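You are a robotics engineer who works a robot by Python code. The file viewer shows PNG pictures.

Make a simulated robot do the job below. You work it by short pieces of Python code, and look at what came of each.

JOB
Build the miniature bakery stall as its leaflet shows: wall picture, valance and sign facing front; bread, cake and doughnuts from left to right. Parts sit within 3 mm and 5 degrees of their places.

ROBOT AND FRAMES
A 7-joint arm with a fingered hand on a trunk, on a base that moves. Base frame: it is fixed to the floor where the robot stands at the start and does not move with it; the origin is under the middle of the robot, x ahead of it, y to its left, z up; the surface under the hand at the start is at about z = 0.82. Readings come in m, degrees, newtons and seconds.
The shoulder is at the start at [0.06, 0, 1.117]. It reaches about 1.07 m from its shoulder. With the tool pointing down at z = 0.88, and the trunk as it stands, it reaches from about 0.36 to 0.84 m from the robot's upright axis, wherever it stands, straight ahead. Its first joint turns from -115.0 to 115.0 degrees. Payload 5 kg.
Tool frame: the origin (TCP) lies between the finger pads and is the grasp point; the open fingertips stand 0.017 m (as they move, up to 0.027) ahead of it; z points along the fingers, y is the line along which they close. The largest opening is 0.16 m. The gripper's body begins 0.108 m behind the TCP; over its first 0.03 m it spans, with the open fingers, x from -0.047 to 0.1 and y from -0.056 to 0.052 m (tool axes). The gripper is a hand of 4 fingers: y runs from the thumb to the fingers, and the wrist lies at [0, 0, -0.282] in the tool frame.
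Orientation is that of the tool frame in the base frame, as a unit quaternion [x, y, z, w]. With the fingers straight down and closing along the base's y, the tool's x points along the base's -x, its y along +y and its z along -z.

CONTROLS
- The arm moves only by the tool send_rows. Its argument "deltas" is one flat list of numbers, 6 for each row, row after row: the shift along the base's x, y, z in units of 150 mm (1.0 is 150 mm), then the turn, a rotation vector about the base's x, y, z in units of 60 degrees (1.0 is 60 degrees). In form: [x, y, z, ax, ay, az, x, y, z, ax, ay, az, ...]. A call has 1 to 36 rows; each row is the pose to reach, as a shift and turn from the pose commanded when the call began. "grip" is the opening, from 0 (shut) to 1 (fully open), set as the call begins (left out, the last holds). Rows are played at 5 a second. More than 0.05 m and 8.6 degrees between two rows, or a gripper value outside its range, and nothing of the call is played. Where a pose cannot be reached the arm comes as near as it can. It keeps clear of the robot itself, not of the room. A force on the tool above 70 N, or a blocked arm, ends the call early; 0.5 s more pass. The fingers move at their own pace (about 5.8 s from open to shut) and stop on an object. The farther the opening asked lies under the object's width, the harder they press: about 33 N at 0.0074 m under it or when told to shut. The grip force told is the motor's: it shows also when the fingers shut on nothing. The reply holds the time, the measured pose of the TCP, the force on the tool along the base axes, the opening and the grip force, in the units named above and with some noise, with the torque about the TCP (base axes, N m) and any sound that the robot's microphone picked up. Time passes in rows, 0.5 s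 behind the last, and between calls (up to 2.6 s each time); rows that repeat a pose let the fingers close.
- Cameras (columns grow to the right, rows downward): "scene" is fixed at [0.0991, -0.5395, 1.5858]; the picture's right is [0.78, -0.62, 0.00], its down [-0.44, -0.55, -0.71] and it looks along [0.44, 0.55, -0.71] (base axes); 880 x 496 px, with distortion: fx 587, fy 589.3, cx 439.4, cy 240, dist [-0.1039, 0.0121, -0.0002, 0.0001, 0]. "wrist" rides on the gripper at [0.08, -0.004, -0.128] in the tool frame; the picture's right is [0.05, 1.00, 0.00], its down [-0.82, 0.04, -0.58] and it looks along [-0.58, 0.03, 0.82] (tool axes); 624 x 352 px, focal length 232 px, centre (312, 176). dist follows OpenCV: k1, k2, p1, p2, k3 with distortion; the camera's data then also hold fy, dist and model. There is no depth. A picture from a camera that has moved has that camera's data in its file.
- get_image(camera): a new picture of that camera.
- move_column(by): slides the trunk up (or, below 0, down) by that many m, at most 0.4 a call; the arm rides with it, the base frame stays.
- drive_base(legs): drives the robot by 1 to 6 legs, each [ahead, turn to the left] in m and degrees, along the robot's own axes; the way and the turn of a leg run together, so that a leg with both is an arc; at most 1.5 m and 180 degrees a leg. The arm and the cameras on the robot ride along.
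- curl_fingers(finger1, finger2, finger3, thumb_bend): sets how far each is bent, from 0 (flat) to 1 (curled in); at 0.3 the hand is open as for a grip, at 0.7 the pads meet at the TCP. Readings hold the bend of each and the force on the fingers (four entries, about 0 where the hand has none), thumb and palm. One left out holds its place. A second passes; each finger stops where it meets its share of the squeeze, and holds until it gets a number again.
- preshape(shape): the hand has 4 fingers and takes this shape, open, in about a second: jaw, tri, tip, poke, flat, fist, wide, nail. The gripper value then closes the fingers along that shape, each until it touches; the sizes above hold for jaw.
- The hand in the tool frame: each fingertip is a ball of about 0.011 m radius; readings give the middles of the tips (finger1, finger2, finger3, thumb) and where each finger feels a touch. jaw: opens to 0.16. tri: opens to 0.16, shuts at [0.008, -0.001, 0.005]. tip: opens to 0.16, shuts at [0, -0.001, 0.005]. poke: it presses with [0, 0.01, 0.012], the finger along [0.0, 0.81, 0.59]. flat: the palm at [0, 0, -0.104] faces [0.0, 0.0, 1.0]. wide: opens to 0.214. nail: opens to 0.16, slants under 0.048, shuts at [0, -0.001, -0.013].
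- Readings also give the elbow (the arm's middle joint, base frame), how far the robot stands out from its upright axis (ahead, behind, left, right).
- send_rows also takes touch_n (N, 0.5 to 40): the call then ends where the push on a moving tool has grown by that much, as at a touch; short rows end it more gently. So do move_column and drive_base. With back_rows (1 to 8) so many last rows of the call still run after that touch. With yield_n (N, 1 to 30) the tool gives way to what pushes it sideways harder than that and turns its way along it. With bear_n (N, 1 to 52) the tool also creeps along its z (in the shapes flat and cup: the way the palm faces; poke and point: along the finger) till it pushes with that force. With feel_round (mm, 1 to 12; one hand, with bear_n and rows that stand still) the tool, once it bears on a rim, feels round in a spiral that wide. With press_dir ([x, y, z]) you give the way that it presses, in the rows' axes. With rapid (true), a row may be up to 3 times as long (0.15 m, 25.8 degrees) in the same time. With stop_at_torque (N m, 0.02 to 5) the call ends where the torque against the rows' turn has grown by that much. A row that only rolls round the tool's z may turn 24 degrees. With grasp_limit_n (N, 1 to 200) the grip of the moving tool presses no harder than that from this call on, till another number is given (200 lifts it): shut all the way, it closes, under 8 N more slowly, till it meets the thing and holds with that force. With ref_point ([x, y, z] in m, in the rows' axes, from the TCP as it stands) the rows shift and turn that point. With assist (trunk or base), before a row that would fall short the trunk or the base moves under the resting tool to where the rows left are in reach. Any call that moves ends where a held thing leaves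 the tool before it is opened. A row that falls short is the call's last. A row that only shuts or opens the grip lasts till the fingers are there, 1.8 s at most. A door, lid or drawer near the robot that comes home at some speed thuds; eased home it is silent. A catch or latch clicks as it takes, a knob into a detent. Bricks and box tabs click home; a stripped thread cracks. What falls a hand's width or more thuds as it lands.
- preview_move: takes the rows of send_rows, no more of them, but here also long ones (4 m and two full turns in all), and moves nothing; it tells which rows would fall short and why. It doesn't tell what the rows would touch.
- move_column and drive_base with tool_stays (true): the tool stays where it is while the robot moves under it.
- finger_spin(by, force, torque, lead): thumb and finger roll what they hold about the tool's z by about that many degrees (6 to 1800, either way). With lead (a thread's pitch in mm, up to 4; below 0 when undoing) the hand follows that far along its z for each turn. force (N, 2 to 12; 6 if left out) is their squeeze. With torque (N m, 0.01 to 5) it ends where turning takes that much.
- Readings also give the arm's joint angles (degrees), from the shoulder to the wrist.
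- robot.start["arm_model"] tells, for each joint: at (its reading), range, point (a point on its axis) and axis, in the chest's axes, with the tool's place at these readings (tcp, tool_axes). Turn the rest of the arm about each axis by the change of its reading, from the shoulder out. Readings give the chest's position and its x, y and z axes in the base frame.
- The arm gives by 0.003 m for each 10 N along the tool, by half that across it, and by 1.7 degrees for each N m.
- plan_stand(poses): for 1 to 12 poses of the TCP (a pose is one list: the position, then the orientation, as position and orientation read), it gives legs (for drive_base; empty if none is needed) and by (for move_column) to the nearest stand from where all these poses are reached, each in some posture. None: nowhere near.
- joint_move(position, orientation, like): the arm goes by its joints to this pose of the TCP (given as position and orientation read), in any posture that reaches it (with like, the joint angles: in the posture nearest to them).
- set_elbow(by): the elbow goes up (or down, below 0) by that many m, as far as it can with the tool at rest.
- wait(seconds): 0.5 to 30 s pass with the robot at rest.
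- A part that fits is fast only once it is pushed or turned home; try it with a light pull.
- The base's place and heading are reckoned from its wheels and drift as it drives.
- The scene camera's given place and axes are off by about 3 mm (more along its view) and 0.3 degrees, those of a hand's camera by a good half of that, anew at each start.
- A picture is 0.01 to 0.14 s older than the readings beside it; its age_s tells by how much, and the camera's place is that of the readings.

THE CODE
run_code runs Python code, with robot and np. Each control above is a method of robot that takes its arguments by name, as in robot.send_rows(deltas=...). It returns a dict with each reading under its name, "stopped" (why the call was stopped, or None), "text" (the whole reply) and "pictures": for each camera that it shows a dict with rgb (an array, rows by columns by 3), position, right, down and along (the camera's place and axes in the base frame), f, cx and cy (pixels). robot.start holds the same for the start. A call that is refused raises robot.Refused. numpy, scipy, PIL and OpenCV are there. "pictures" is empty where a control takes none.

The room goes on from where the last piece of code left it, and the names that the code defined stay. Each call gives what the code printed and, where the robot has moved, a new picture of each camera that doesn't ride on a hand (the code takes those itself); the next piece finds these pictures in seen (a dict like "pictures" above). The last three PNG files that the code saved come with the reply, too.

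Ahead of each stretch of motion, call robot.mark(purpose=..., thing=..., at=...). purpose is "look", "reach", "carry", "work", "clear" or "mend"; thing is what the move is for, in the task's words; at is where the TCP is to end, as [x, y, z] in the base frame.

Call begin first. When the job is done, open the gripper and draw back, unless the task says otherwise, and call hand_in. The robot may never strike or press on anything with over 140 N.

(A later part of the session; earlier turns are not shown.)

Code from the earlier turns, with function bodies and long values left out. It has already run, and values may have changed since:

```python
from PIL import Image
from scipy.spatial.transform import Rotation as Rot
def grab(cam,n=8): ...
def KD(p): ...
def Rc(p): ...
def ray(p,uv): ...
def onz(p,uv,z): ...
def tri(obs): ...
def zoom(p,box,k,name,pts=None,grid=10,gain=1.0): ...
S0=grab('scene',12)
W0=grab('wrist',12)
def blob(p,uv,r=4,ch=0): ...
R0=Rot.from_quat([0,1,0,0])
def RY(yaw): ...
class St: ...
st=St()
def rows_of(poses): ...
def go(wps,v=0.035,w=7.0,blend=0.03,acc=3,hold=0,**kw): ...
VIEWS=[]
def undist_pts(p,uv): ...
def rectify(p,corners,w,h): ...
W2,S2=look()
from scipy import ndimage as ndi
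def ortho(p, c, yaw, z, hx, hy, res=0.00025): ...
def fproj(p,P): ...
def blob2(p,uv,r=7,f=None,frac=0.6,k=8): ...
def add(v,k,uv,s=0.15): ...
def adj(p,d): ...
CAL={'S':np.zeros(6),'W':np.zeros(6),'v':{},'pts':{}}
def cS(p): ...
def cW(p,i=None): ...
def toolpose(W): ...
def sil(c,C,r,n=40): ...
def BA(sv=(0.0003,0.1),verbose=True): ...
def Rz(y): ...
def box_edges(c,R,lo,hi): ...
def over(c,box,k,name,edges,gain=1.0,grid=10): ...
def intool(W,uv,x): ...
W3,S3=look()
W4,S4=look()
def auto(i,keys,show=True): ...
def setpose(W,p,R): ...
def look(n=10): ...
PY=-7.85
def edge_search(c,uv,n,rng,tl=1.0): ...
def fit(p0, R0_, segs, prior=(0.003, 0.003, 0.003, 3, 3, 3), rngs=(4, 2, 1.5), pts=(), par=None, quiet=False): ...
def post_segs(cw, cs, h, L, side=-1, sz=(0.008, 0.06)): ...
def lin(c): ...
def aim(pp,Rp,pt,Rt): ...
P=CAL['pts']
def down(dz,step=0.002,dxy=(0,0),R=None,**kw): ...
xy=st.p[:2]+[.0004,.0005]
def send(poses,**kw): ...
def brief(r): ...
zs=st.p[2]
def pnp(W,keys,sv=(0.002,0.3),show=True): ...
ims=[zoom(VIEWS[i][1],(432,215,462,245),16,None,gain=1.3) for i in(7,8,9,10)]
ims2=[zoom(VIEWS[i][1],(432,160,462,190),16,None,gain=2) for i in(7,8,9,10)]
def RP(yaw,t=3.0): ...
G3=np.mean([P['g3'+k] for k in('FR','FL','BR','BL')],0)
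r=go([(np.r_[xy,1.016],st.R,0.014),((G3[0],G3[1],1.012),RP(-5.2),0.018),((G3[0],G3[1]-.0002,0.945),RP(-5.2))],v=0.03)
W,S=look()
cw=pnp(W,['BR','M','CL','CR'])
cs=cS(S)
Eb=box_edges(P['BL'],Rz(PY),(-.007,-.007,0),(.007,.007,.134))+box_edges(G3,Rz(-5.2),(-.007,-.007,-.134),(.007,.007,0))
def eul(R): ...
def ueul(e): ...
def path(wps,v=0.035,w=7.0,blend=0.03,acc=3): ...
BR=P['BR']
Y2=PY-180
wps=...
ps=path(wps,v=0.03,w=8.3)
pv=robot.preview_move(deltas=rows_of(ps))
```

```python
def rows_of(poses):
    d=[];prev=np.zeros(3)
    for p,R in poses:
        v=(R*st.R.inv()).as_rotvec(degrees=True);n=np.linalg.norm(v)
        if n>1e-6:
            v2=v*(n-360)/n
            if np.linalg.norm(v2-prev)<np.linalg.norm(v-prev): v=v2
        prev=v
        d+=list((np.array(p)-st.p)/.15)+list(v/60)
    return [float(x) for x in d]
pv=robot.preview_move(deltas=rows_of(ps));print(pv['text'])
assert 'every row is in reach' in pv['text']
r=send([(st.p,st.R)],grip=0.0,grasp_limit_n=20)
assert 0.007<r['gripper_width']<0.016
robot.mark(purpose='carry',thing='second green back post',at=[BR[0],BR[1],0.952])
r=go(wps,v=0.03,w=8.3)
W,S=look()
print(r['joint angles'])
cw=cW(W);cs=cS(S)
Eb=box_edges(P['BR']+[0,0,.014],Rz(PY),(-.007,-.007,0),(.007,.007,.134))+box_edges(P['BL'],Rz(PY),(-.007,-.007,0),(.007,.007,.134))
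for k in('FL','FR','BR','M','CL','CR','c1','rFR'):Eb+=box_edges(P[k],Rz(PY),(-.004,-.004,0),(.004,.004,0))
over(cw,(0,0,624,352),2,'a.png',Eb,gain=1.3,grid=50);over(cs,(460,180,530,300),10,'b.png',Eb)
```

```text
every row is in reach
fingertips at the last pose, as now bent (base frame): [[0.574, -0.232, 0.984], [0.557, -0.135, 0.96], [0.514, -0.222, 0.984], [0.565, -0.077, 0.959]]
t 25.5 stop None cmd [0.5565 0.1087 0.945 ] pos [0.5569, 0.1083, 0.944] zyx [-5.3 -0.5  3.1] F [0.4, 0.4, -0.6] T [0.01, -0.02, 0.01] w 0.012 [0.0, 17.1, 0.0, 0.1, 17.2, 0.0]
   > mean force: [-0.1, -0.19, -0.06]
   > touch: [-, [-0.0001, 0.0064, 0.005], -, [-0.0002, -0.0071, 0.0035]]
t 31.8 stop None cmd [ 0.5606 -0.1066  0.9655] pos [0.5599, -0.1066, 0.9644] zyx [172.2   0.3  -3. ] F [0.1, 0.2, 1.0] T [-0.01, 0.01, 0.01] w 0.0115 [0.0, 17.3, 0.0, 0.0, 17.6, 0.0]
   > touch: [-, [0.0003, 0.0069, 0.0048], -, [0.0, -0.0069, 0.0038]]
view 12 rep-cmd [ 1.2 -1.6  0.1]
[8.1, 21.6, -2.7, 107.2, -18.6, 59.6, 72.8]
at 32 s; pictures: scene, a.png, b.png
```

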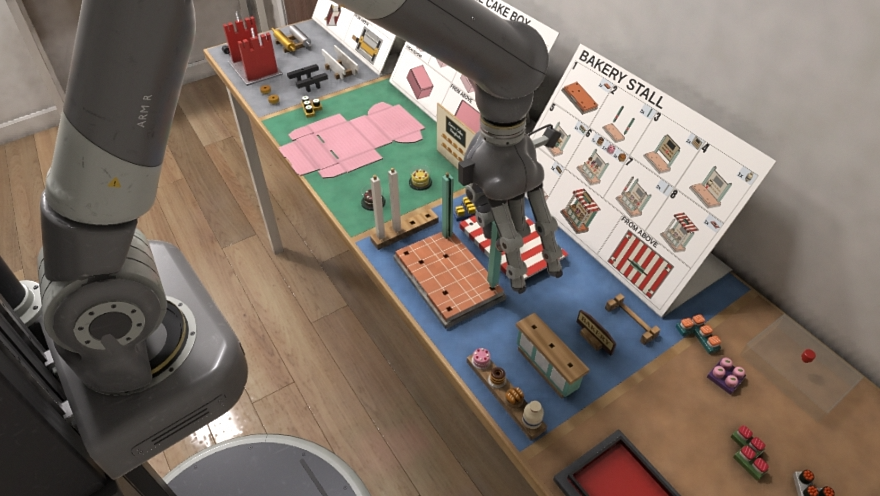

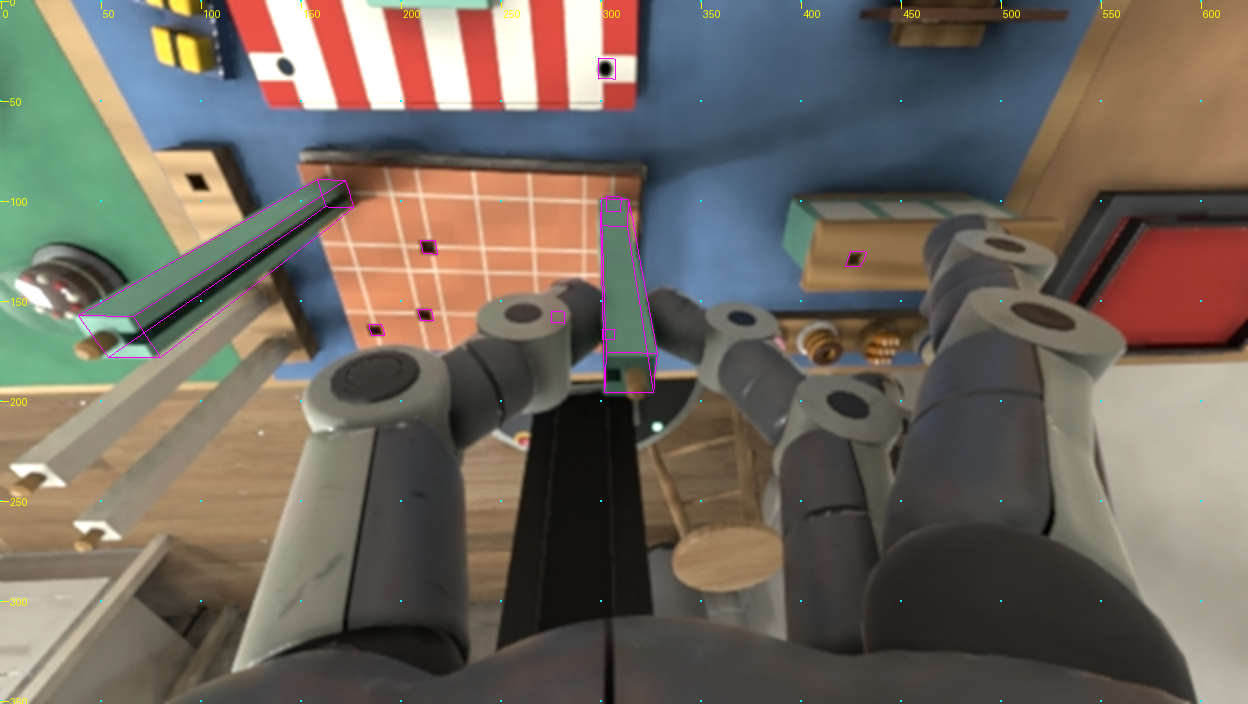

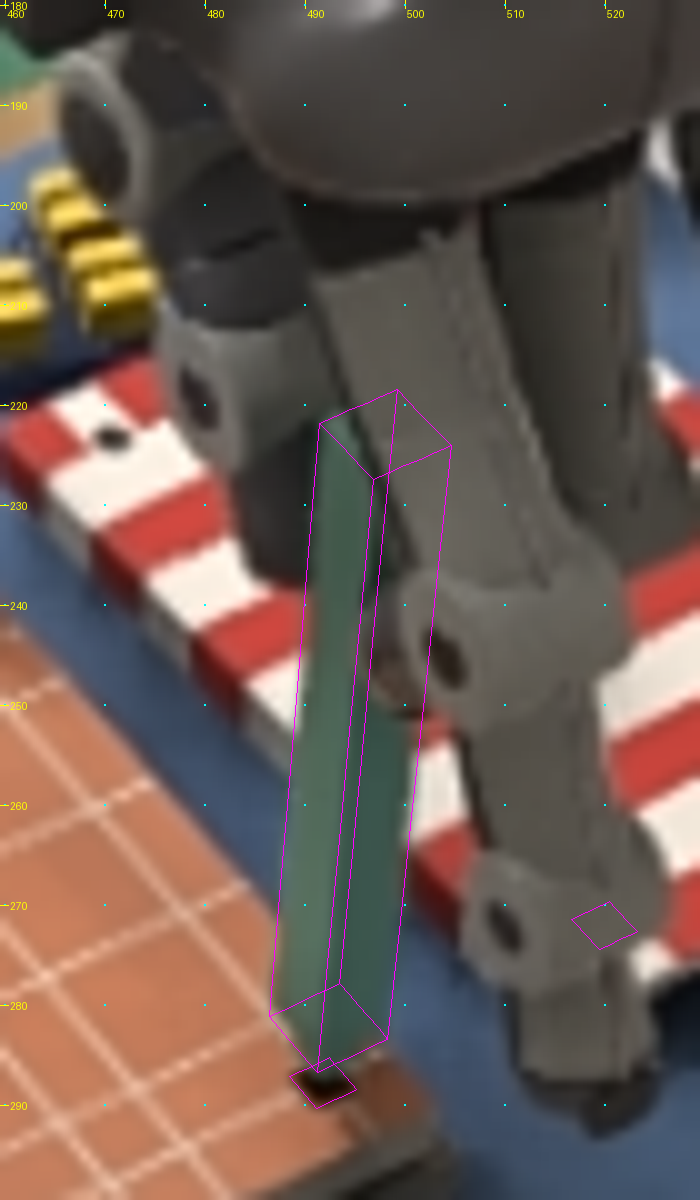

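```python
auto(12,['FL','M','CL','c1','rFR','rFL','k4']);auto(11,['BR','M','CL','CR','FL','FR'],False)
BA(sv=(0.0005,0.12),verbose=['BL','BR','FL','FR','M','CL','CR','k4','rFL','rFR','rBL','rBR','c1','c2','c3']);P=CAL['pts']
cw,cs=cW(W,12),cS(S)
pp,Rp=fit(P['BR']+[0,0,.014],Rz(PY),lambda q:post_segs(cw,cs,.007,.134,side=1),prior=(.003,.003,.001,3,3,3),rngs=(2,1.5,1.2))
Eb=box_edges(pp,Rp,(-.007,-.007,0),(.007,.007,.134))+box_edges(P['BR'],Rz(PY),(-.004,-.004,0),(.004,.004,0))
over(cw,(270,70,350,210),8,'a.png',Eb,gain=1.5)
```

```text
12 FL [187.  164.7] [-0.82  0.01]
12 M [213.4 123.1] [-0.67  0.04]
12 CL [211.8 157. ] [-0.72  0.05]
12 c1 [426.6 129.2] [-0.92  0.1 ]
12 rFR [302.2  34.1] [-0.74  0.23]
12 rFL [142.4  32.9] [-1.12 -0.5 ]
12 k4 [98.3 90.5] [-1.55 -0.36]
cost 38.391476218130265 n 196
S [ 4.08  0.53 -4.85] [ 0.02 -0.01 -0.1 ] +- [1.65 1.43 1.03] [0.08 0.09 0.09]
W [-0.24 -0.43 -0.26] [ 0.03 -0.13  0.14] +- [0.29 0.34 0.48] [0.08 0.07 0.08]
0 [ 0.11 -0.02  0.01] [-0.01 -0.02 -0.  ]
1 [ 0.29 -0.45 -0.34] [ 0.04 -0.06  0.18]
2 [ 0.09 -0.16 -0.2 ] [-0.    0.04 -0.09]
3 [ 0.47 -0.1  -0.04] [-0.07  0.02 -0.  ]
4 [0.38 0.31 0.02] [-0.04 -0.04 -0.04]
5 [-0.44  0.24 -0.16] [ 0.03  0.08 -0.06]
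6 [-0.92  0.21  0.17] [-0.02  0.04  0.25]
11 [-0.05 -0.04  0.58] [ 0.09 -0.04 -0.07]
12 [ 0.02 -0.05 -0.01] [ 0.01 -0.13  0.02]
BL [0.58   0.0358 0.8426] [0.4 0.3 0.6] max px 0.14
BR [ 0.5605 -0.1068  0.8425] [0.4 0.3 0.6] max px 0.11
CL [0.5044 0.0139 0.8426] [0.3 0.3 0.6] max px 0.12
CR [ 0.4936 -0.0654  0.8426] [0.3 0.3 0.6] max px 0.16
FL [0.497  0.0471 0.8426] [0.3 0.3 0.6] max px 0.11
FR [ 0.4773 -0.0956  0.8426] [0.4 0.3 0.6] max px 0.07
M [ 0.5468 -0.002   0.8426] [0.3 0.3 0.6] max px 0.2
c1 [ 0.5339 -0.225   0.8824] [0.4 0.3 0.6] max px 0.2
c2 [ 0.5303 -0.2648  0.8824] [0.5 0.4 0.6] max px 0.07
c3 [ 0.527  -0.3047  0.8824] [0.5 0.4 0.6] max px 0.07
k4 [0.5904 0.1062 0.8342] [0.4 0.4 0.7] max px 0.08
rBL [0.7188 0.0274 0.8411] [0.9 0.6 1.2] max px 0.02
rBR [ 0.7057 -0.1187  0.8406] [1.1 0.7 1.4] max px 0.62
rFL [0.6358 0.0338 0.8402] [0.4 0.3 0.6] max px 0.17
rFR [ 0.623  -0.1096  0.8403] [0.4 0.3 0.6] max px 0.3
fit p [ 0.5618 -0.1057  0.8574] +- [0.25 0.18 0.51] rot xyz [ 0.42 -0.66 -9.9 ] +- [0.09 0.18 1.03] par []
 res [(12, -0.12, 0.23), (14, 0.11, 0.18), (4, -0.21, 0.61), (5, -0.08, 0.19), (1, 0.99, 0.0), (1, -0.01, 0.0), (4, 0.16, 0.33), (4, -0.17, 0.34), (10, 0.11, 0.38), (12, -0.04, 0.18)]
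at 32 s; pictures: a.png
```

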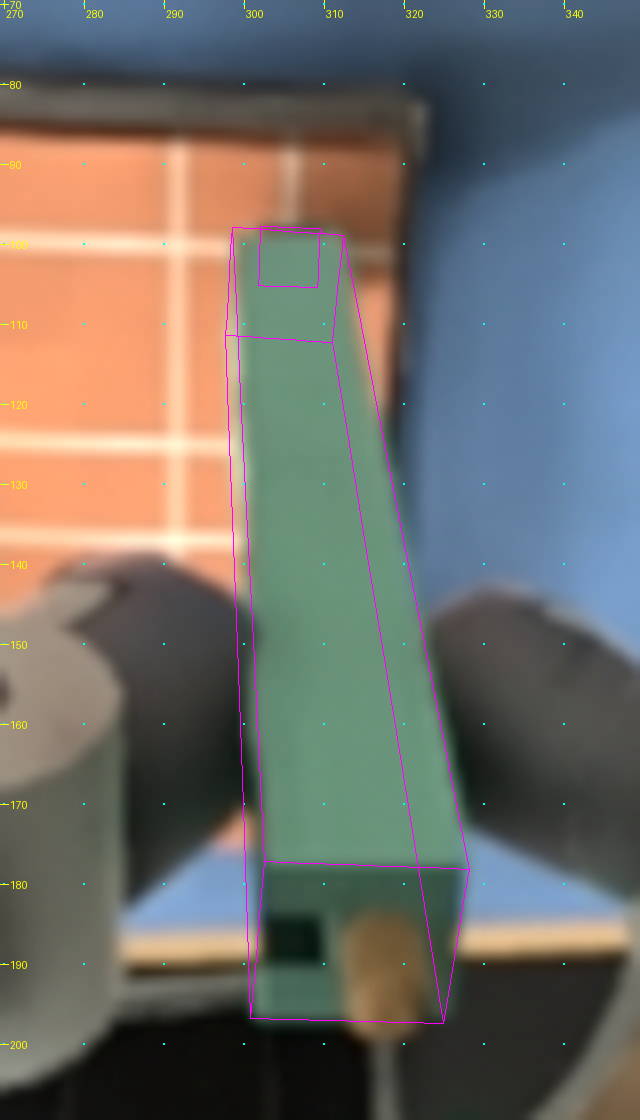

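```python
def setyaw(R,yaw):
    e=R.as_euler('zyx',degrees=True);e[0]=yaw;return Rot.from_euler('zyx',e,degrees=True)
def insert(pp,Rp,pt,Rt,over_=0.004,step=0.002,touch=5,first=0.001):
    tp,tR=aim(pp,Rp,pt,Rt);print('seat expected at',tp,np.round(eul(tR),2))
    z0=st.p[2]-first;z1=tp[2]-over_;n=int(np.ceil((z0-z1)/step))
    assert np.linalg.norm(tp[:2]-st.p[:2])<0.006
    r=send([(np.r_[tp[:2],z],tR) for z in np.linspace(z0,z1,n+1)],touch_n=touch)
    print('above seat by mm',round((st.p[2]-tp[2])*1e3,1));return r,tp
r,tp=insert(np.array([.5617,-.1059,.8574]),setyaw(Rp,-8.3),P['BR'],Rz(PY))
W,S=look()
cw=pnp(W,['FL','M','CL','c1','rFR','rFL','k4']);cs=cS(S)
pp,Rp=fit(P['BR']+[0,0,max(0,st.p[2]-tp[2])],Rz(PY),lambda q:post_segs(cw,cs,.007,.134,side=1),prior=(.003,.003,.002,3,3,1),rngs=(2,1.5,1.2))
Eb=box_edges(P['BR'],Rz(PY),(-.007,-.007,0),(.007,.007,.134))
over(cw,(270,70,350,210),6,'a.png',Eb,gain=1.5);over(cs,(470,210,520,300),9,'b.png',Eb)
```

```text
seat expected at [ 0.5607 -0.1067  0.9506] [-187.4    -0.6     3.51]
t 34.3 stop stopped in row 10: the force on the tool changed by as much as was ask cmd [ 0.5607 -0.1067  0.9513] pos [0.5614, -0.1058, 0.9509] zyx [172.7   0.9  -3.2] F [-0.7, 0.1, 2.1] T [-0.04, 0.0, 0.01] w 0.0115 [0.0, 18.0, 0.0, 0.0, 18.1, 0.0]
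   > touch: [-, [0.0001, 0.0073, 0.005], -, [0.0006, -0.0068, 0.0036]]
above seat by mm 0.7
view 13 rep-cmd [ 1.2 -1.4  0.6]
pnp tcp [ 0.561  -0.1064  0.951 ] vs cmd [ 0.34  0.33 -0.37] [0.17 0.09 0.14] res [0.31 0.07 0.06 0.02 0.22 0.14 0.12]
fit p [ 0.5606 -0.1065  0.8433] +- [0.17 0.14 0.46] rot xyz [-0.23  0.31 -7.56] +- [0.07 0.14 0.71] par []
 res [(12, -0.02, 0.37), (14, 0.03, 0.11), (4, -0.06, 0.19), (5, -0.06, 0.09), (1, 0.98, 0.0), (1, -0.01, 0.0), (4, 0.07, 0.35), (4, 0.03, 0.09), (11, -0.04, 0.16), (11, 0.05, 0.23)]
at 34 s; pictures: scene, a.png, b.png
```

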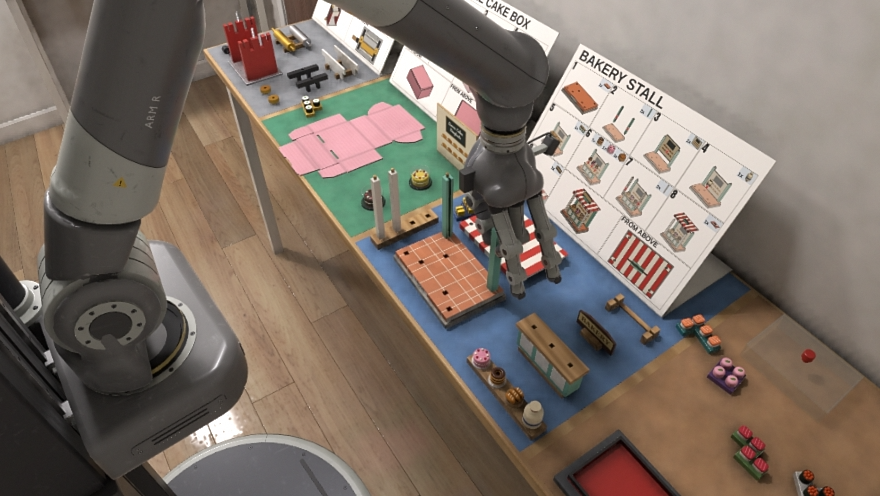

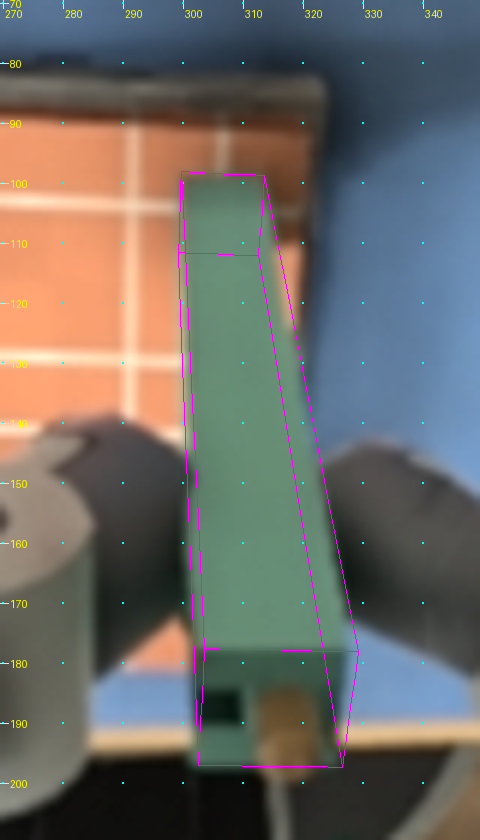

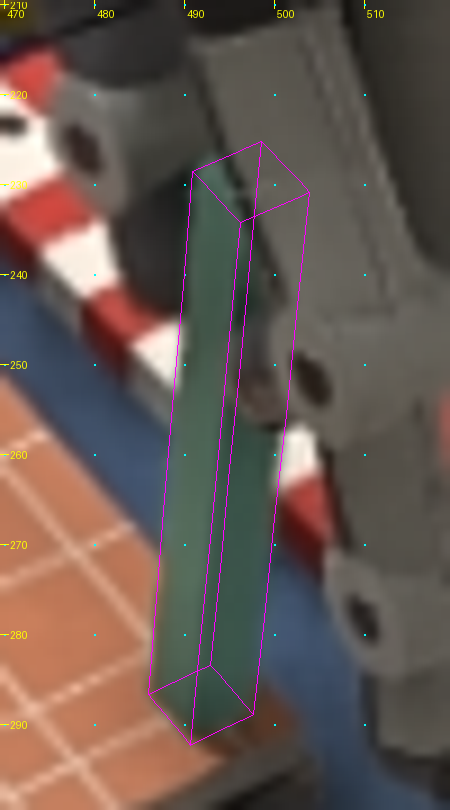

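```python
cs0=cS(S0);c3=cW(W3,3);c2=cW(W2,2);c0=cW(W0,0);c4=cW(W4,4)
zoom(W3,(320,165,450,280),9,'a.png',gain=1.2)
print(tri([(cs0,np.array((476.8,135.2))),(c3,np.array((336,231)))]))
print(tri([(cs0,np.array((473.5,183))),(c3,np.array((332,175.7)))]))
print('leaflet BL',tri([(cs0,np.array((506.5,180.5))),(c3,np.array((311.5,203.5))),(c2,np.array((359,206.3)))]))
print('leaflet BR',tri([(cs0,np.array((661.5,316.5))),(c3,np.array((67,192)))]))
zoom(S2,(380,0,600,200),6,'b.png')
```

```text
(array([0.7302, 0.1313, 0.9414]), [array([-0.06,  0.13]), array([0.04, 0.23])])
(array([0.7317, 0.1348, 0.822 ]), [array([ 0.14, -0.14]), array([ 0.02, -0.25])])
leaflet BL (array([0.791 , 0.0996, 0.8216]), [array([ 0.16, -0.44]), array([ 0.28, -0.54]), array([-0.4 ,  0.02])])
leaflet BR (array([ 0.7487, -0.3188,  0.8243]), [array([-0.  ,  0.01]), array([-0.  ,  0.01])])
at 34 s; pictures: a.png, b.png
```

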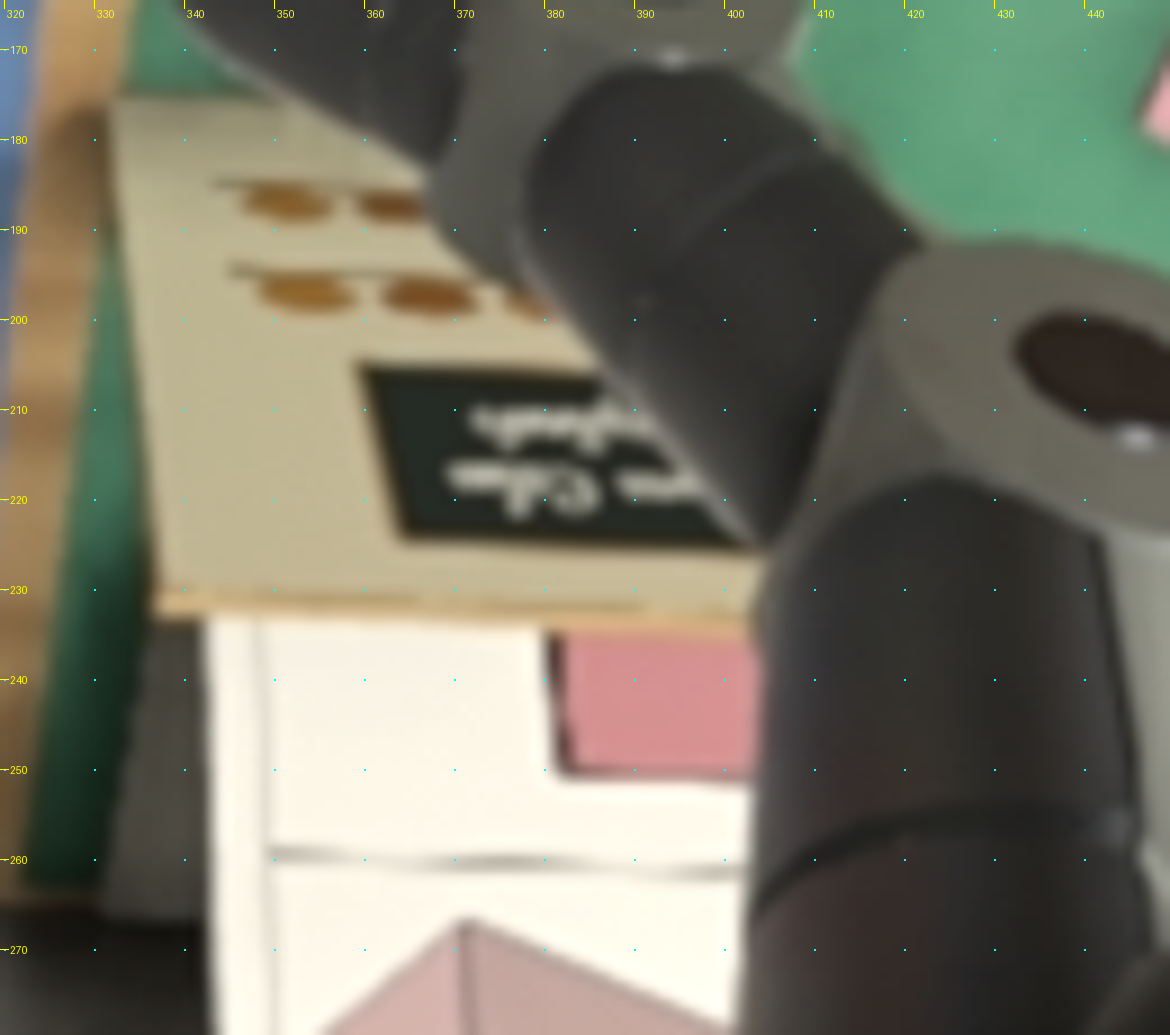

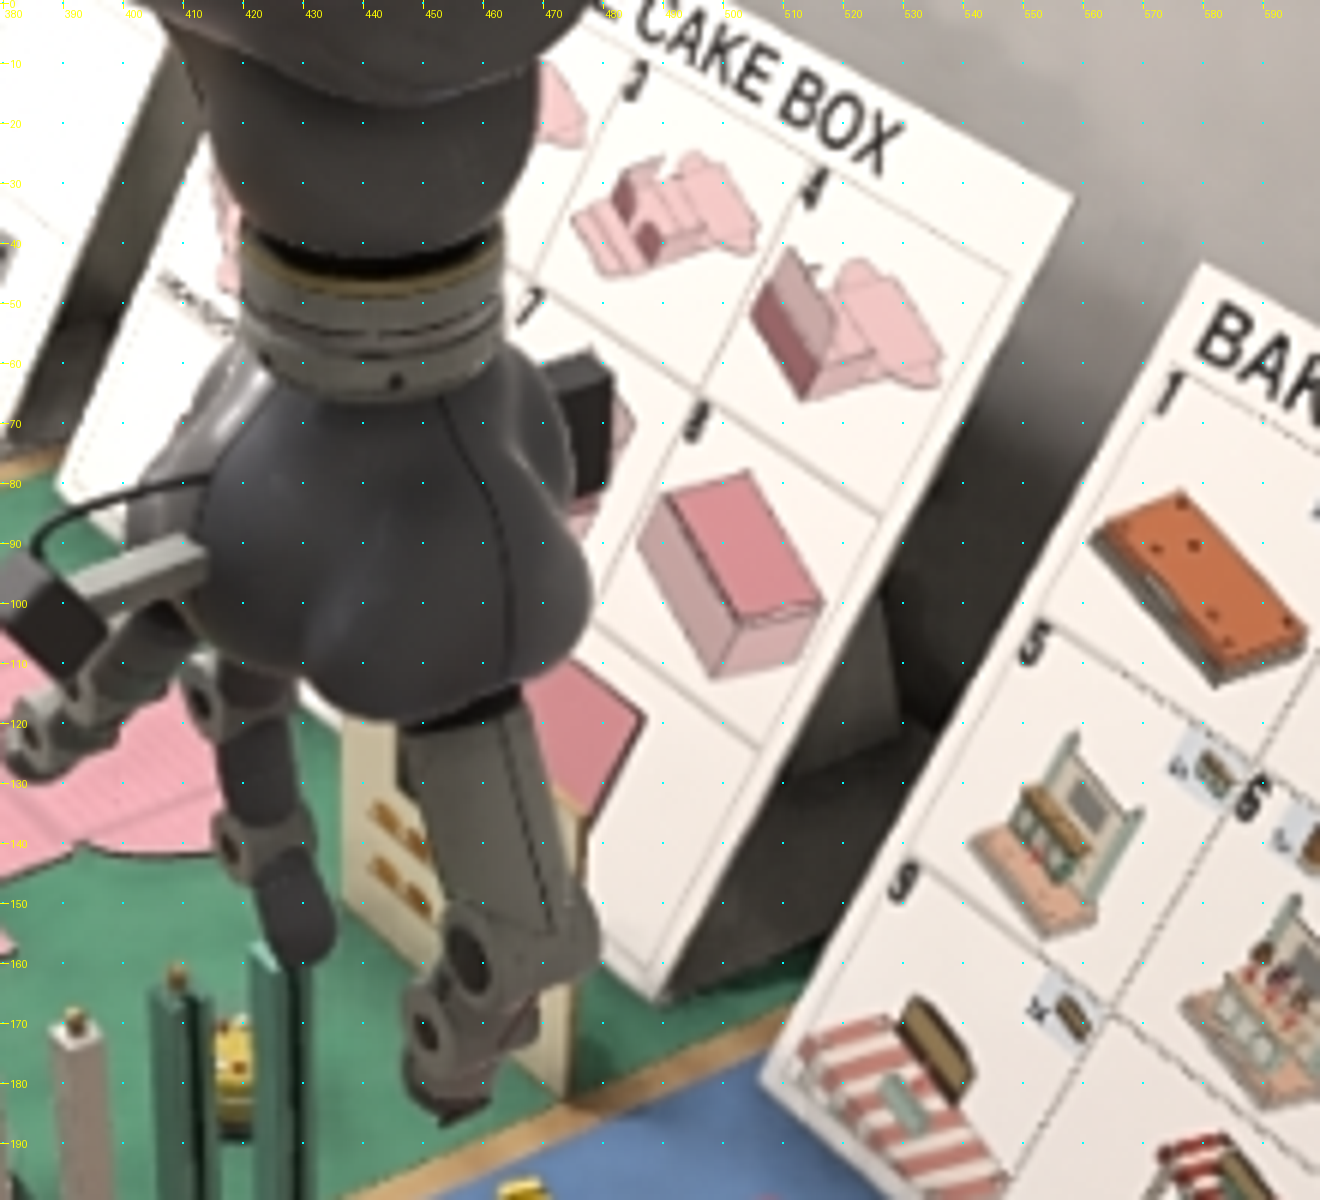

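```python
cs12=cS(VIEWS[11][1]);c11=cW(VIEWS[11][0],11)
def wsegs(q):
    w,h,t=q[0]/2,q[1],q[2]/2
    return [(cs0,(-t,w,.005),(-t,w,h-.005),12),(cs0,(-t,w*.9,0),(-t,-w*.9,0),12),(cs0,(t,w*.9,h),(t,-w*.9,h),12),(cs0,(-t,-w,.005),(-t,-w,h-.005),12),
     (c3,(-t,-w,.005),(-t,-w,h-.005),12),(c3,(-t,-w+.003,0),(-t,-w+.022,0),4),(c3,(t,-w+.01,h),(t,0,h),12),
     (c4,(-t,-w,.005),(-t,-w,h-.005),12),(c4,(-t,-w+.003,0),(-t,-w+.05,0),8),(c4,(t,-w+.01,h),(t,-w+.05,h),8),
     (c2,(-t,w,.005),(-t,w,.05),6),(c2,(-t,w-.003,0),(-t,w-.04,0),6),(c0,(-t,w,.005),(-t,w,h-.005),12)]
pw,Rw=fit((.7385,.2,.822),Rz(-5),wsegs,prior=(.005,.005,.002,.1,.3,3),par=[(.138,.003),(.12,.003),(.003,.0004)],rngs=(3,2,1.2))
WW,WH,WT=fit.par
Ew=box_edges(pw,Rw,(-WT/2,-WW/2,0),(WT/2,WW/2,WH))
over(cs0,(425,90,495,195),10,'a.png',Ew);over(c4,(320,190,420,300),9,'b.png',Ew)
# leaflet slope: top corner lies in the vertical plane through the bottom corner
for b,t in [((488.5,166.5),(558.5,32.5)),((506.5,180.5),(580.5,43.5)),((661.5,316.5),(775.5,161))]:
    B=onz(cs0,b,.823)[0];d=ray(cs0,t)[0];n=Rz(-5.5).apply([0,1,0]);T=cs0['position']+d*np.dot(B-cs0['position'],n)/np.dot(d,n);print(B,T,np.degrees(np.arctan2(np.linalg.norm((T-B)[:2]),(T-B)[2])))
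```

```text
fit p [0.7389 0.2018 0.8233] +- [0.45 0.29 0.45] rot xyz [ 0.05  0.06 -5.11] +- [0.09 0.21 0.15] par [0.1372 0.1156 0.0048]
 res [(11, 0.06, 0.1), (12, 0.01, 0.06), (12, 0.0, 0.19), (7, 0.14, 0.05), (12, 0.04, 0.08), (4, -0.1, 0.09), (12, -0.19, 0.28), (12, -0.06, 0.1), (7, 0.02, 0.08), (8, 0.18, 0.18), (6, -0.05, 0.15), (6, -0.04, 0.12), (11, 0.03, 0.3)]
[0.7906 0.1549 0.823 ] [0.9393 0.1405 1.0837] 29.81510464944638
[0.7885 0.0976 0.823 ] [0.9372 0.0833 1.0845] 29.736946453527747
[ 0.7499 -0.3184  0.823 ] [ 0.8982 -0.3327  1.0828] 29.835957440317028
at 34 s; pictures: a.png, b.png
```

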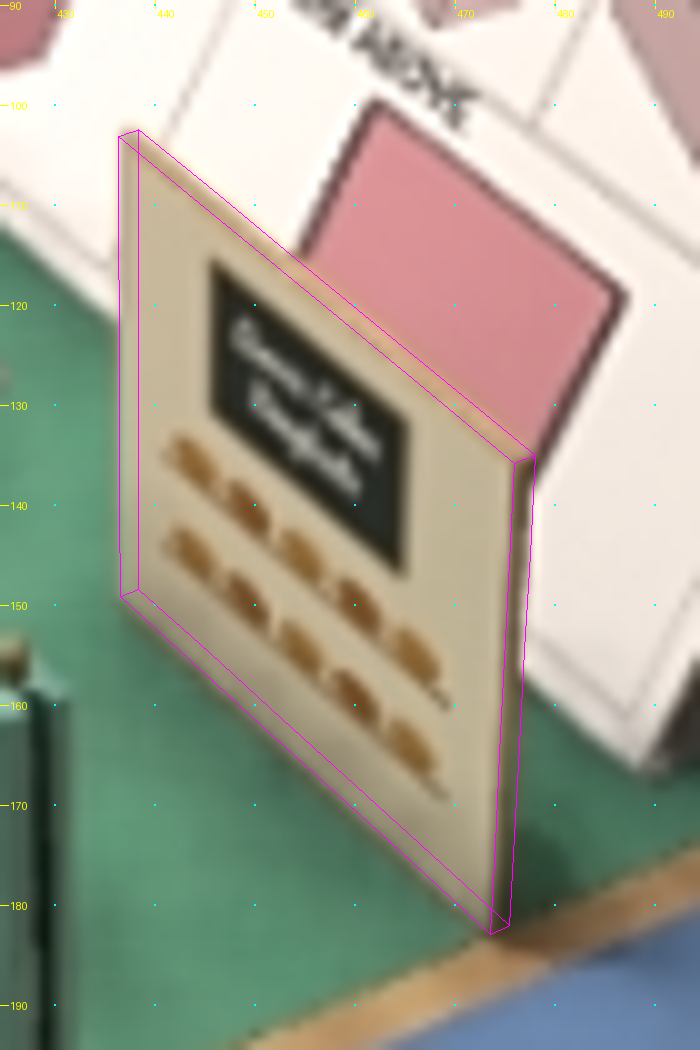

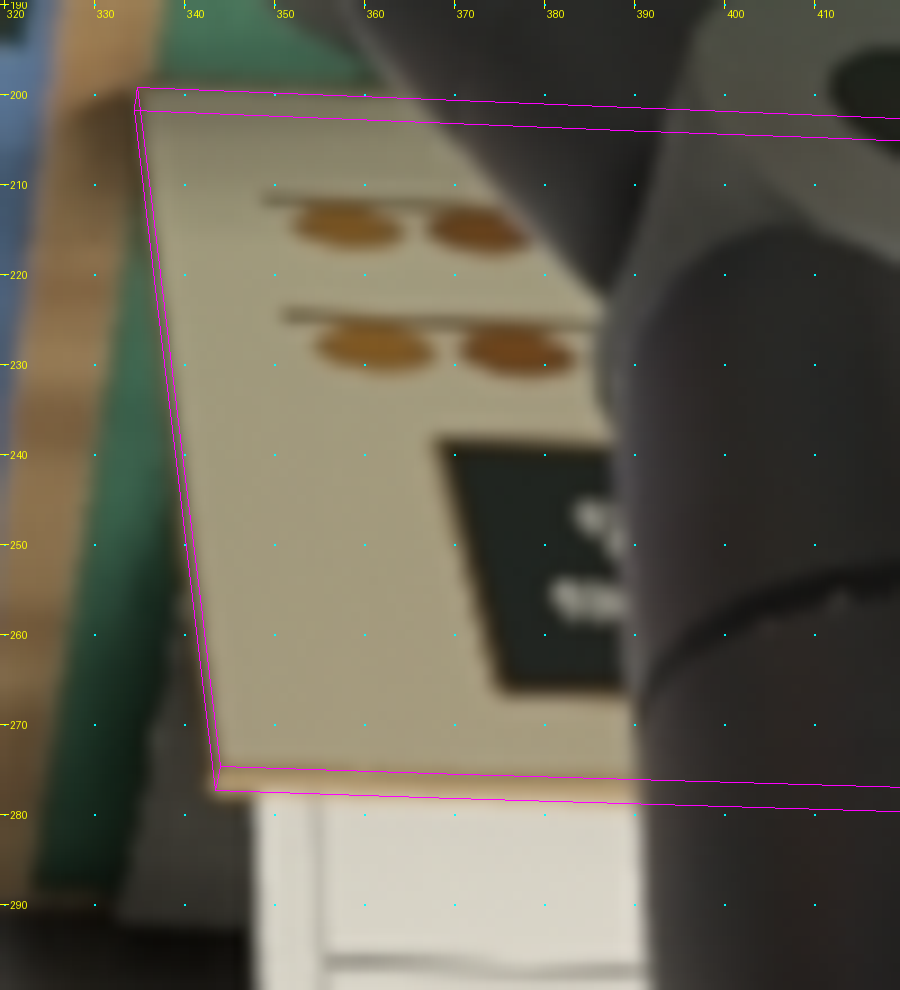

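```python
def pinch(pt,yaw,t):
    R=RP(yaw,t);return np.array(pt,float)-R.apply([0,0,.005]),R
WC=np.array([0.7381,0.2018]);WY=-5.1
robot.mark(purpose='clear',thing='second green back post',at=[0.575,-0.07,1.03])
ps=[(st.p,st.R)]*2+path([(np.r_[st.p[:2],1.022],st.R,0.018),((0.575,-0.07,1.03),RP(-172,3.5))],v=0.03,w=8,acc=2)
r=send(ps,grip=0.22)
robot.mark(purpose='reach',thing='wall',at=[WC[0],WC[1],0.905])
r=robot.preshape(shape='jaw');st.last=r;brief(r)
tp,tR=pinch(np.r_[WC,0.975],WY-90,5)
wps=[((0.66,0.10,1.035),RP(-120,4.5),0.05),(np.r_[tp[:2],1.02],tR,0.03),(tp,tR)]
pv=robot.preview_move(deltas=rows_of(path(wps)+[(tp-[0,0,.075],tR)]));print(pv['text'])
assert 'every row is in reach' in pv['text']
r=go(wps,grip=0.2)
W,S=look();cw=cW(W);cs=cS(S)
Ew=box_edges(np.r_[WC,.823],Rz(WY),(-.0015,-.069,0),(.0015,.069,.117))
over(cw,(0,0,624,352),2,'a.png',Ew,gain=1.2,grid=50);over(cw,(280,10,360,210),7,'b.png',Ew)
EP=box_edges(P['BR'],Rz(PY),(-.007,-.007,0),(.007,.007,.134))+box_edges(P['BL'],Rz(PY),(-.007,-.007,0),(.007,.007,.134))
over(cs,(420,160,520,300),8,'c.png',EP)
```

```text
t 37.2 stop None cmd [ 0.575 -0.07   1.03 ] pos [0.5764, -0.0705, 1.0293] zyx [-172.2   -0.2   -3.5] F [-0.3, 0.4, 0.0] T [-0.03, 0.02, 0.01] w 0.0343 [0.0, 0.0, 0.0, 0.1, 0.0, 0.0]
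t 38.1 stop None cmd [ 0.575 -0.07   1.03 ] pos [0.5763, -0.0705, 1.029] zyx [-172.2   -0.4   -3.5] F [0.0, -0.3, -0.3] T [-0.01, 0.01, 0.0] w 0.1595 [0.0, 0.1, 0.0, 0.0, 0.0, 0.0]
every row is in reach
fingertips at the last pose, as now bent (base frame): [[0.831, 0.224, 0.906], [0.826, 0.194, 0.905], [0.827, 0.164, 0.906], [0.649, 0.21, 0.89]]
t 41.5 stop None cmd [0.7377 0.2018 0.98  ] pos [0.7366, 0.2017, 0.978] zyx [-94.9  -4.7  -0.7] F [1.4, -0.1, 0.2] T [0.02, -0.01, 0.06] w 0.0318 [0.0, 0.1, 0.0, 0.1, 0.0, 0.1]
view 14 rep-cmd [ 2.1 -0.8 -0.9]
at 42 s; pictures: scene, a.png, b.png, c.png
```

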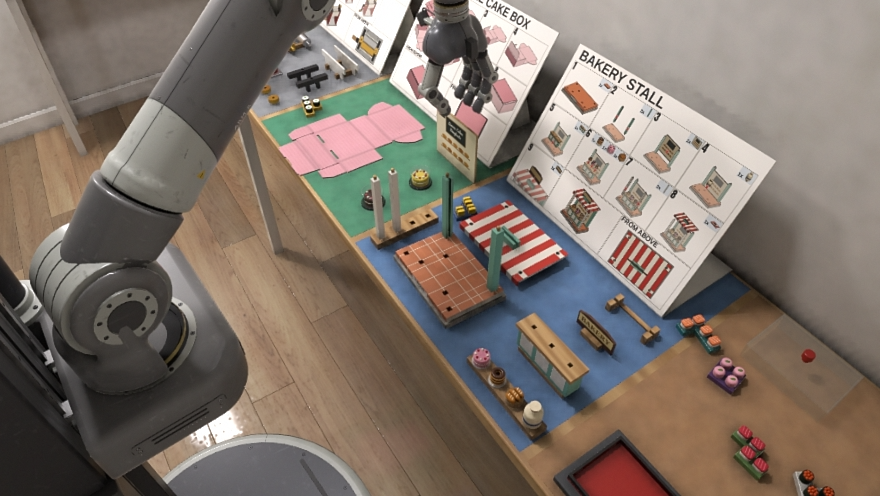

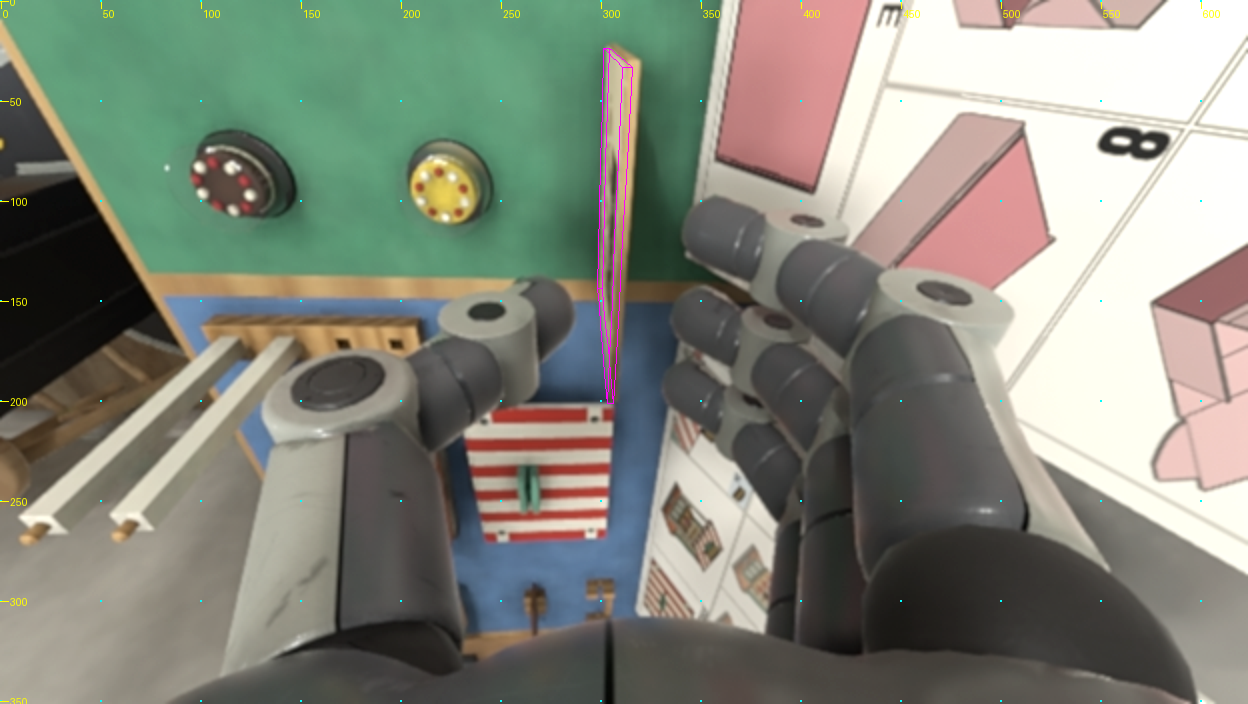

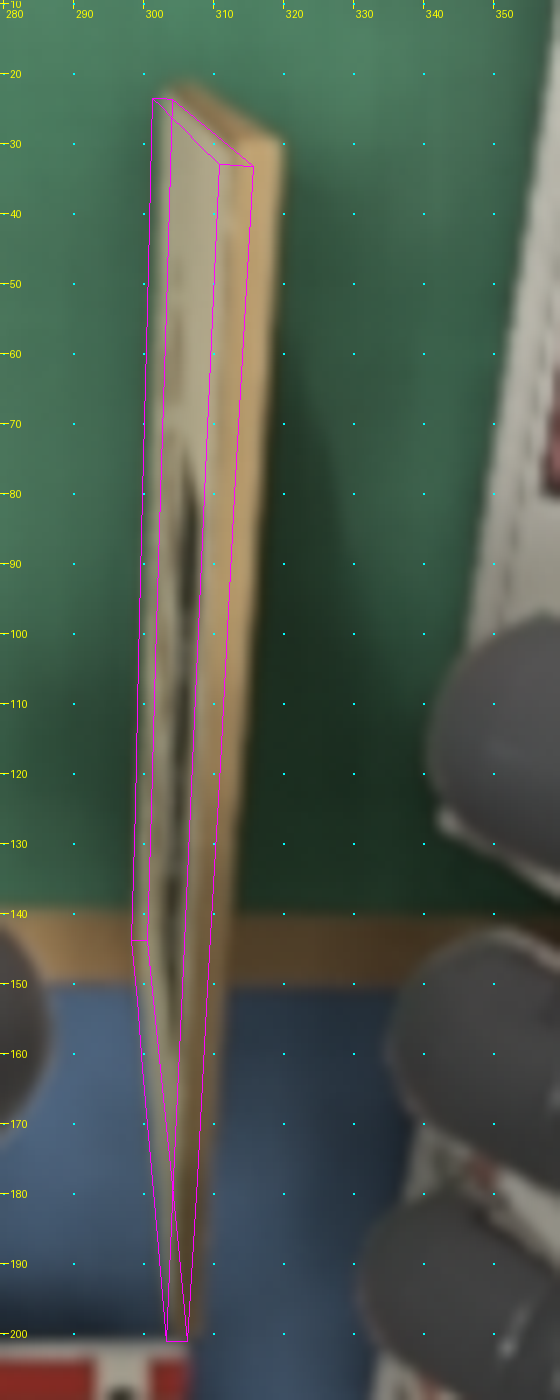

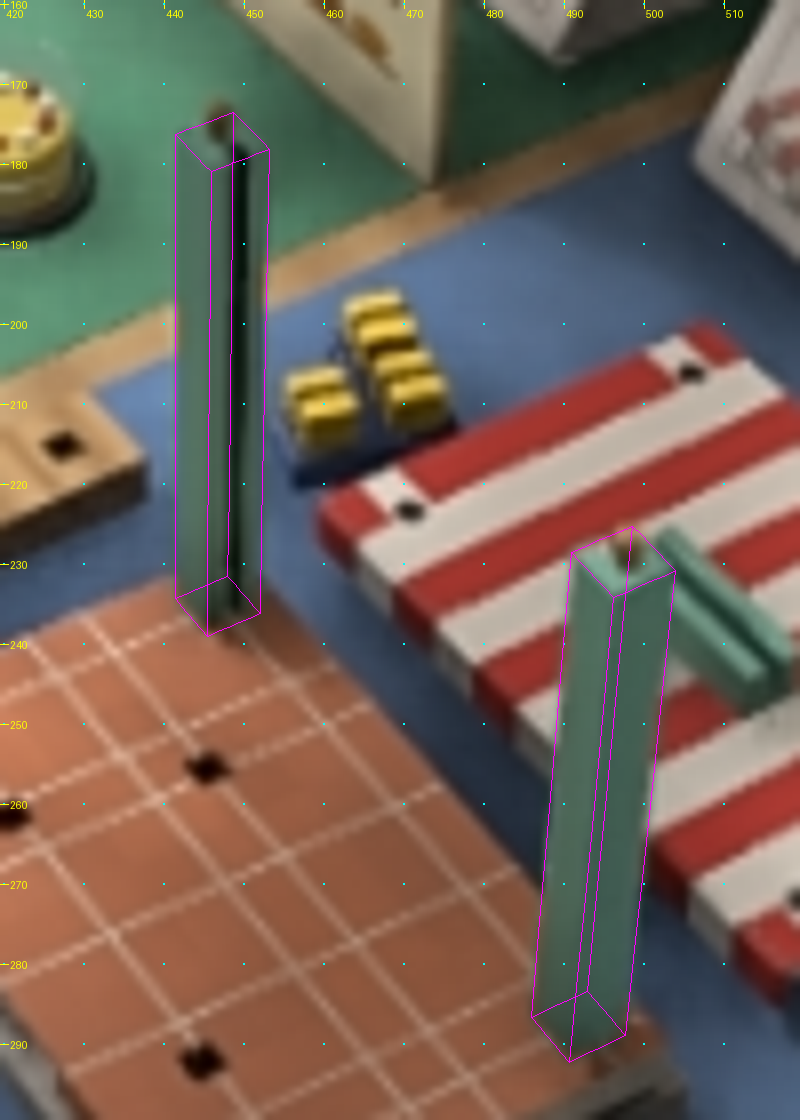

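```python
def wsegs(q):
    w,h,t=q[0]/2,q[1],q[2]/2
    return [(cw,(-t,w*.95,0),(-t,-w*.9,0),14),(cw,(t,w*.95,h),(t,-w*.8,h),20),(cw,(-t,-w,.02),(-t,-w,h-.02),10),(cw,(t,w,.02),(t,w,h-.01),8),(cw,(-t*.3,-w,h),(t*.3,-w,h),1)]
pw,Rw=fit((.740,.203,.823),Rz(-5.1),wsegs,prior=(.005,.005,.0007,.1,.2,3),par=[(.138,.002),(.117,.002),(.004,.001)],rngs=(3,2,1.2))
def profile(c,A,B,n=41,wid=None):
    X=np.linspace(A,B,n);o=0
    offs=[np.zeros(3)] if wid is None else [np.array(wid)*t for t in np.linspace(-1,1,9)]
    for d in offs:
        uv=fproj(c,X+d);o=o+np.stack([ndi.map_coordinates(c['f32'][...,k],[uv[:,1],uv[:,0]],order=1) for k in range(3)],1)/len(offs)
    return o
h=fit.par[1]
pr=profile(cw,pw+Rw.apply([-.005,.05,h]),pw+Rw.apply([.005,.05,h]),41,Rw.apply([0,.008,0]))
for x,v in zip(np.linspace(-5,5,41),pr): print(round(x,2),np.round(v),round(v@[.299,.587,.114]),end=' | ')
print()
G3=np.mean([P['g3'+k] for k in('FR','FL','BR','BL')],0);Rg=Rz(-5.2)
pr=profile(c4,G3+Rg.apply([-.009,-.0048,0]),G3+Rg.apply([.009,-.0048,0]),73,Rg.apply([0,.0007,0]))
print([(round(x,2),round(v@[.299,.587,.114])) for x,v in zip(np.linspace(-9,9,73),pr)])
pr=profile(c4,G3+Rg.apply([0,-.009,0]),G3+Rg.apply([0,0,0]),37,Rg.apply([.0007,0,0]))
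print([(round(x,2),round(v@[.299,.587,.114])) for x,v in zip(np.linspace(-9,0,37),pr)])
```

```text
fit p [0.7401 0.2039 0.823 ] +- [0.25 0.78 0.7 ] rot xyz [ 0.08 -0.21 -5.43] +- [0.13 0.16 0.09] par [0.1377 0.1172 0.0043]
 res [(14, -0.02, 0.17), (20, -0.01, 0.18), (10, 0.01, 0.09), (8, 0.0, 0.18), 0]
-5.0 [165. 156. 128.] 155 | -4.75 [167. 159. 130.] 158 | -4.5 [169. 161. 132.] 160 | -4.25 [171. 163. 134.] 162 | -4.0 [173. 164. 135.] 164 | -3.75 [175. 165. 136.] 165 | -3.5 [176. 166. 136.] 165 | -3.25 [176. 165. 135.] 165 | -3.0 [175. 163. 132.] 163 | -2.75 [174. 160. 128.] 161 | -2.5 [172. 156. 123.] 157 | -2.25 [169. 152. 117.] 153 | -2.0 [167. 148. 111.] 149 | -1.75 [168. 147. 108.] 149 | -1.5 [171. 148. 107.] 150 | -1.25 [174. 149. 107.] 152 | -1.0 [176. 151. 107.] 153 | -0.75 [179. 152. 108.] 155 | -0.5 [180. 153. 108.] 156 | -0.25 [181. 153. 108.] 156 | 0.0 [181. 153. 108.] 157 | 0.25 [182. 154. 108.] 157 | 0.5 [182. 154. 109.] 158 | 0.75 [182. 155. 110.] 158 | 1.0 [181. 154. 110.] 157 | 1.25 [176. 151. 109.] 154 | 1.5 [168. 145. 105.] 147 | 1.75 [155. 135.  97.] 136 | 2.0 [136. 120.  86.] 121 | 2.25 [115. 104.  72.] 104 | 2.5 [94. 88. 60.] 86 | 2.75 [75. 74. 49.] 71 | 3.0 [59. 64. 41.] 60 | 3.25 [50. 59. 39.] 54 | 3.5 [45. 58. 40.] 52 | 3.75 [42. 59. 42.] 52 | 4.0 [42. 61. 44.] 53 | 4.25 [41. 63. 46.] 54 | 4.5 [41. 64. 47.] 55 | 4.75 [41. 65. 48.] 56 | 5.0 [41. 65. 48.] 56 | 
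[(np.float64(-9.0), 84), (np.float64(-8.75), 84), (np.float64(-8.5), 84), (np.float64(-8.25), 83), (np.float64(-8.0), 83), (np.float64(-7.75), 84), (np.float64(-7.5), 87), (np.float64(-7.25), 98), (np.float64(-7.0), 110), (np.float64(-6.75), 126), (np.float64(-6.5), 138), (np.float64(-6.25), 142), (np.float64(-6.0), 144), (np.float64(-5.75), 143), (np.float64(-5.5), 142), (np.float64(-5.25), 141), (np.float64(-5.0), 141), (np.float64(-4.75), 141), (np.float64(-4.5), 141), (np.float64(-4.25), 141), (np.float64(-4.0), 142), (np.float64(-3.75), 142), (np.float64(-3.5), 142), (np.float64(-3.25), 143), (np.float64(-3.0), 140), (np.float64(-2.75), 135), (np.float64(-2.5), 118), (np.float64(-2.25), 99), (np.float64(-2.0), 74), (np.float64(-1.75), 50), (np.float64(-1.5), 37), (np.float64(-1.25), 25), (np.float64(-1.0), 24), (np.float64(-0.75), 24), (np.float64(-0.5), 25), (np.float64(-0.25), 25), (np.float64(0.0), 26), (np.float64(0.25), 26), (np.float64(0.5), 26), (np.float64(0.75), 27), (np.float64(1.0), 27), (np.float64(1.25), 27), (np.float64(1.5), 29), (np.float64(1.75), 31), (np.float64(2.0), 44), (np.float64(2.25), 59), (np.float64(2.5), 74), (np.float64(2.75), 89), (np.float64(3.0), 96), (np.float64(3.25), 99), (np.float64(3.5), 100), (np.float64(3.75), 99), (np.float64(4.0), 99), (np.float64(4.25), 99), (np.float64(4.5), 99), (np.float64(4.75), 99), (np.float64(5.0), 99), (np.float64(5.25), 99), (np.float64(5.5), 99), (np.float64(5.75), 99), (np.float64(6.0), 100), (np.float64(6.25), 97), (np.float64(6.5), 95), (np.float64(6.75), 85), (np.float64(7.0), 75), (np.float64(7.25), 65), (np.float64(7.5), 56), (np.float64(7.75), 50), (np.float64(8.0), 48), (np.float64(8.25), 47), (np.float64(8.5), 47), (np.float64(8.75), 47), (np.float64(9.0), 48)]
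[(np.float64(-9.0), 61), (np.float64(-8.75), 61), (np.float64(-8.5), 62), (np.float64(-8.25), 62), (np.float64(-8.0), 63), (np.float64(-7.75), 64), (np.float64(-7.5), 65), (np.float64(-7.25), 63), (np.float64(-7.0), 60), (np.float64(-6.75), 50), (np.float64(-6.5), 40), (np.float64(-6.25), 33), (np.float64(-6.0), 28), (np.float64(-5.75), 27), (np.float64(-5.5), 26), (np.float64(-5.25), 26), (np.float64(-5.0), 26), (np.float64(-4.75), 26), (np.float64(-4.5), 25), (np.float64(-4.25), 25), (np.float64(-4.0), 24), (np.float64(-3.75), 24), (np.float64(-3.5), 23), (np.float64(-3.25), 23), (np.float64(-3.0), 23), (np.float64(-2.75), 24), (np.float64(-2.5), 32), (np.float64(-2.25), 41), (np.float64(-2.0), 54), (np.float64(-1.75), 66), (np.float64(-1.5), 71), (np.float64(-1.25), 74), (np.float64(-1.0), 68), (np.float64(-0.75), 63), (np.float64(-0.5), 59), (np.float64(-0.25), 60), (np.float64(0.0), 64)]
at 42 s; pictures: none, as the robot has not moved
```

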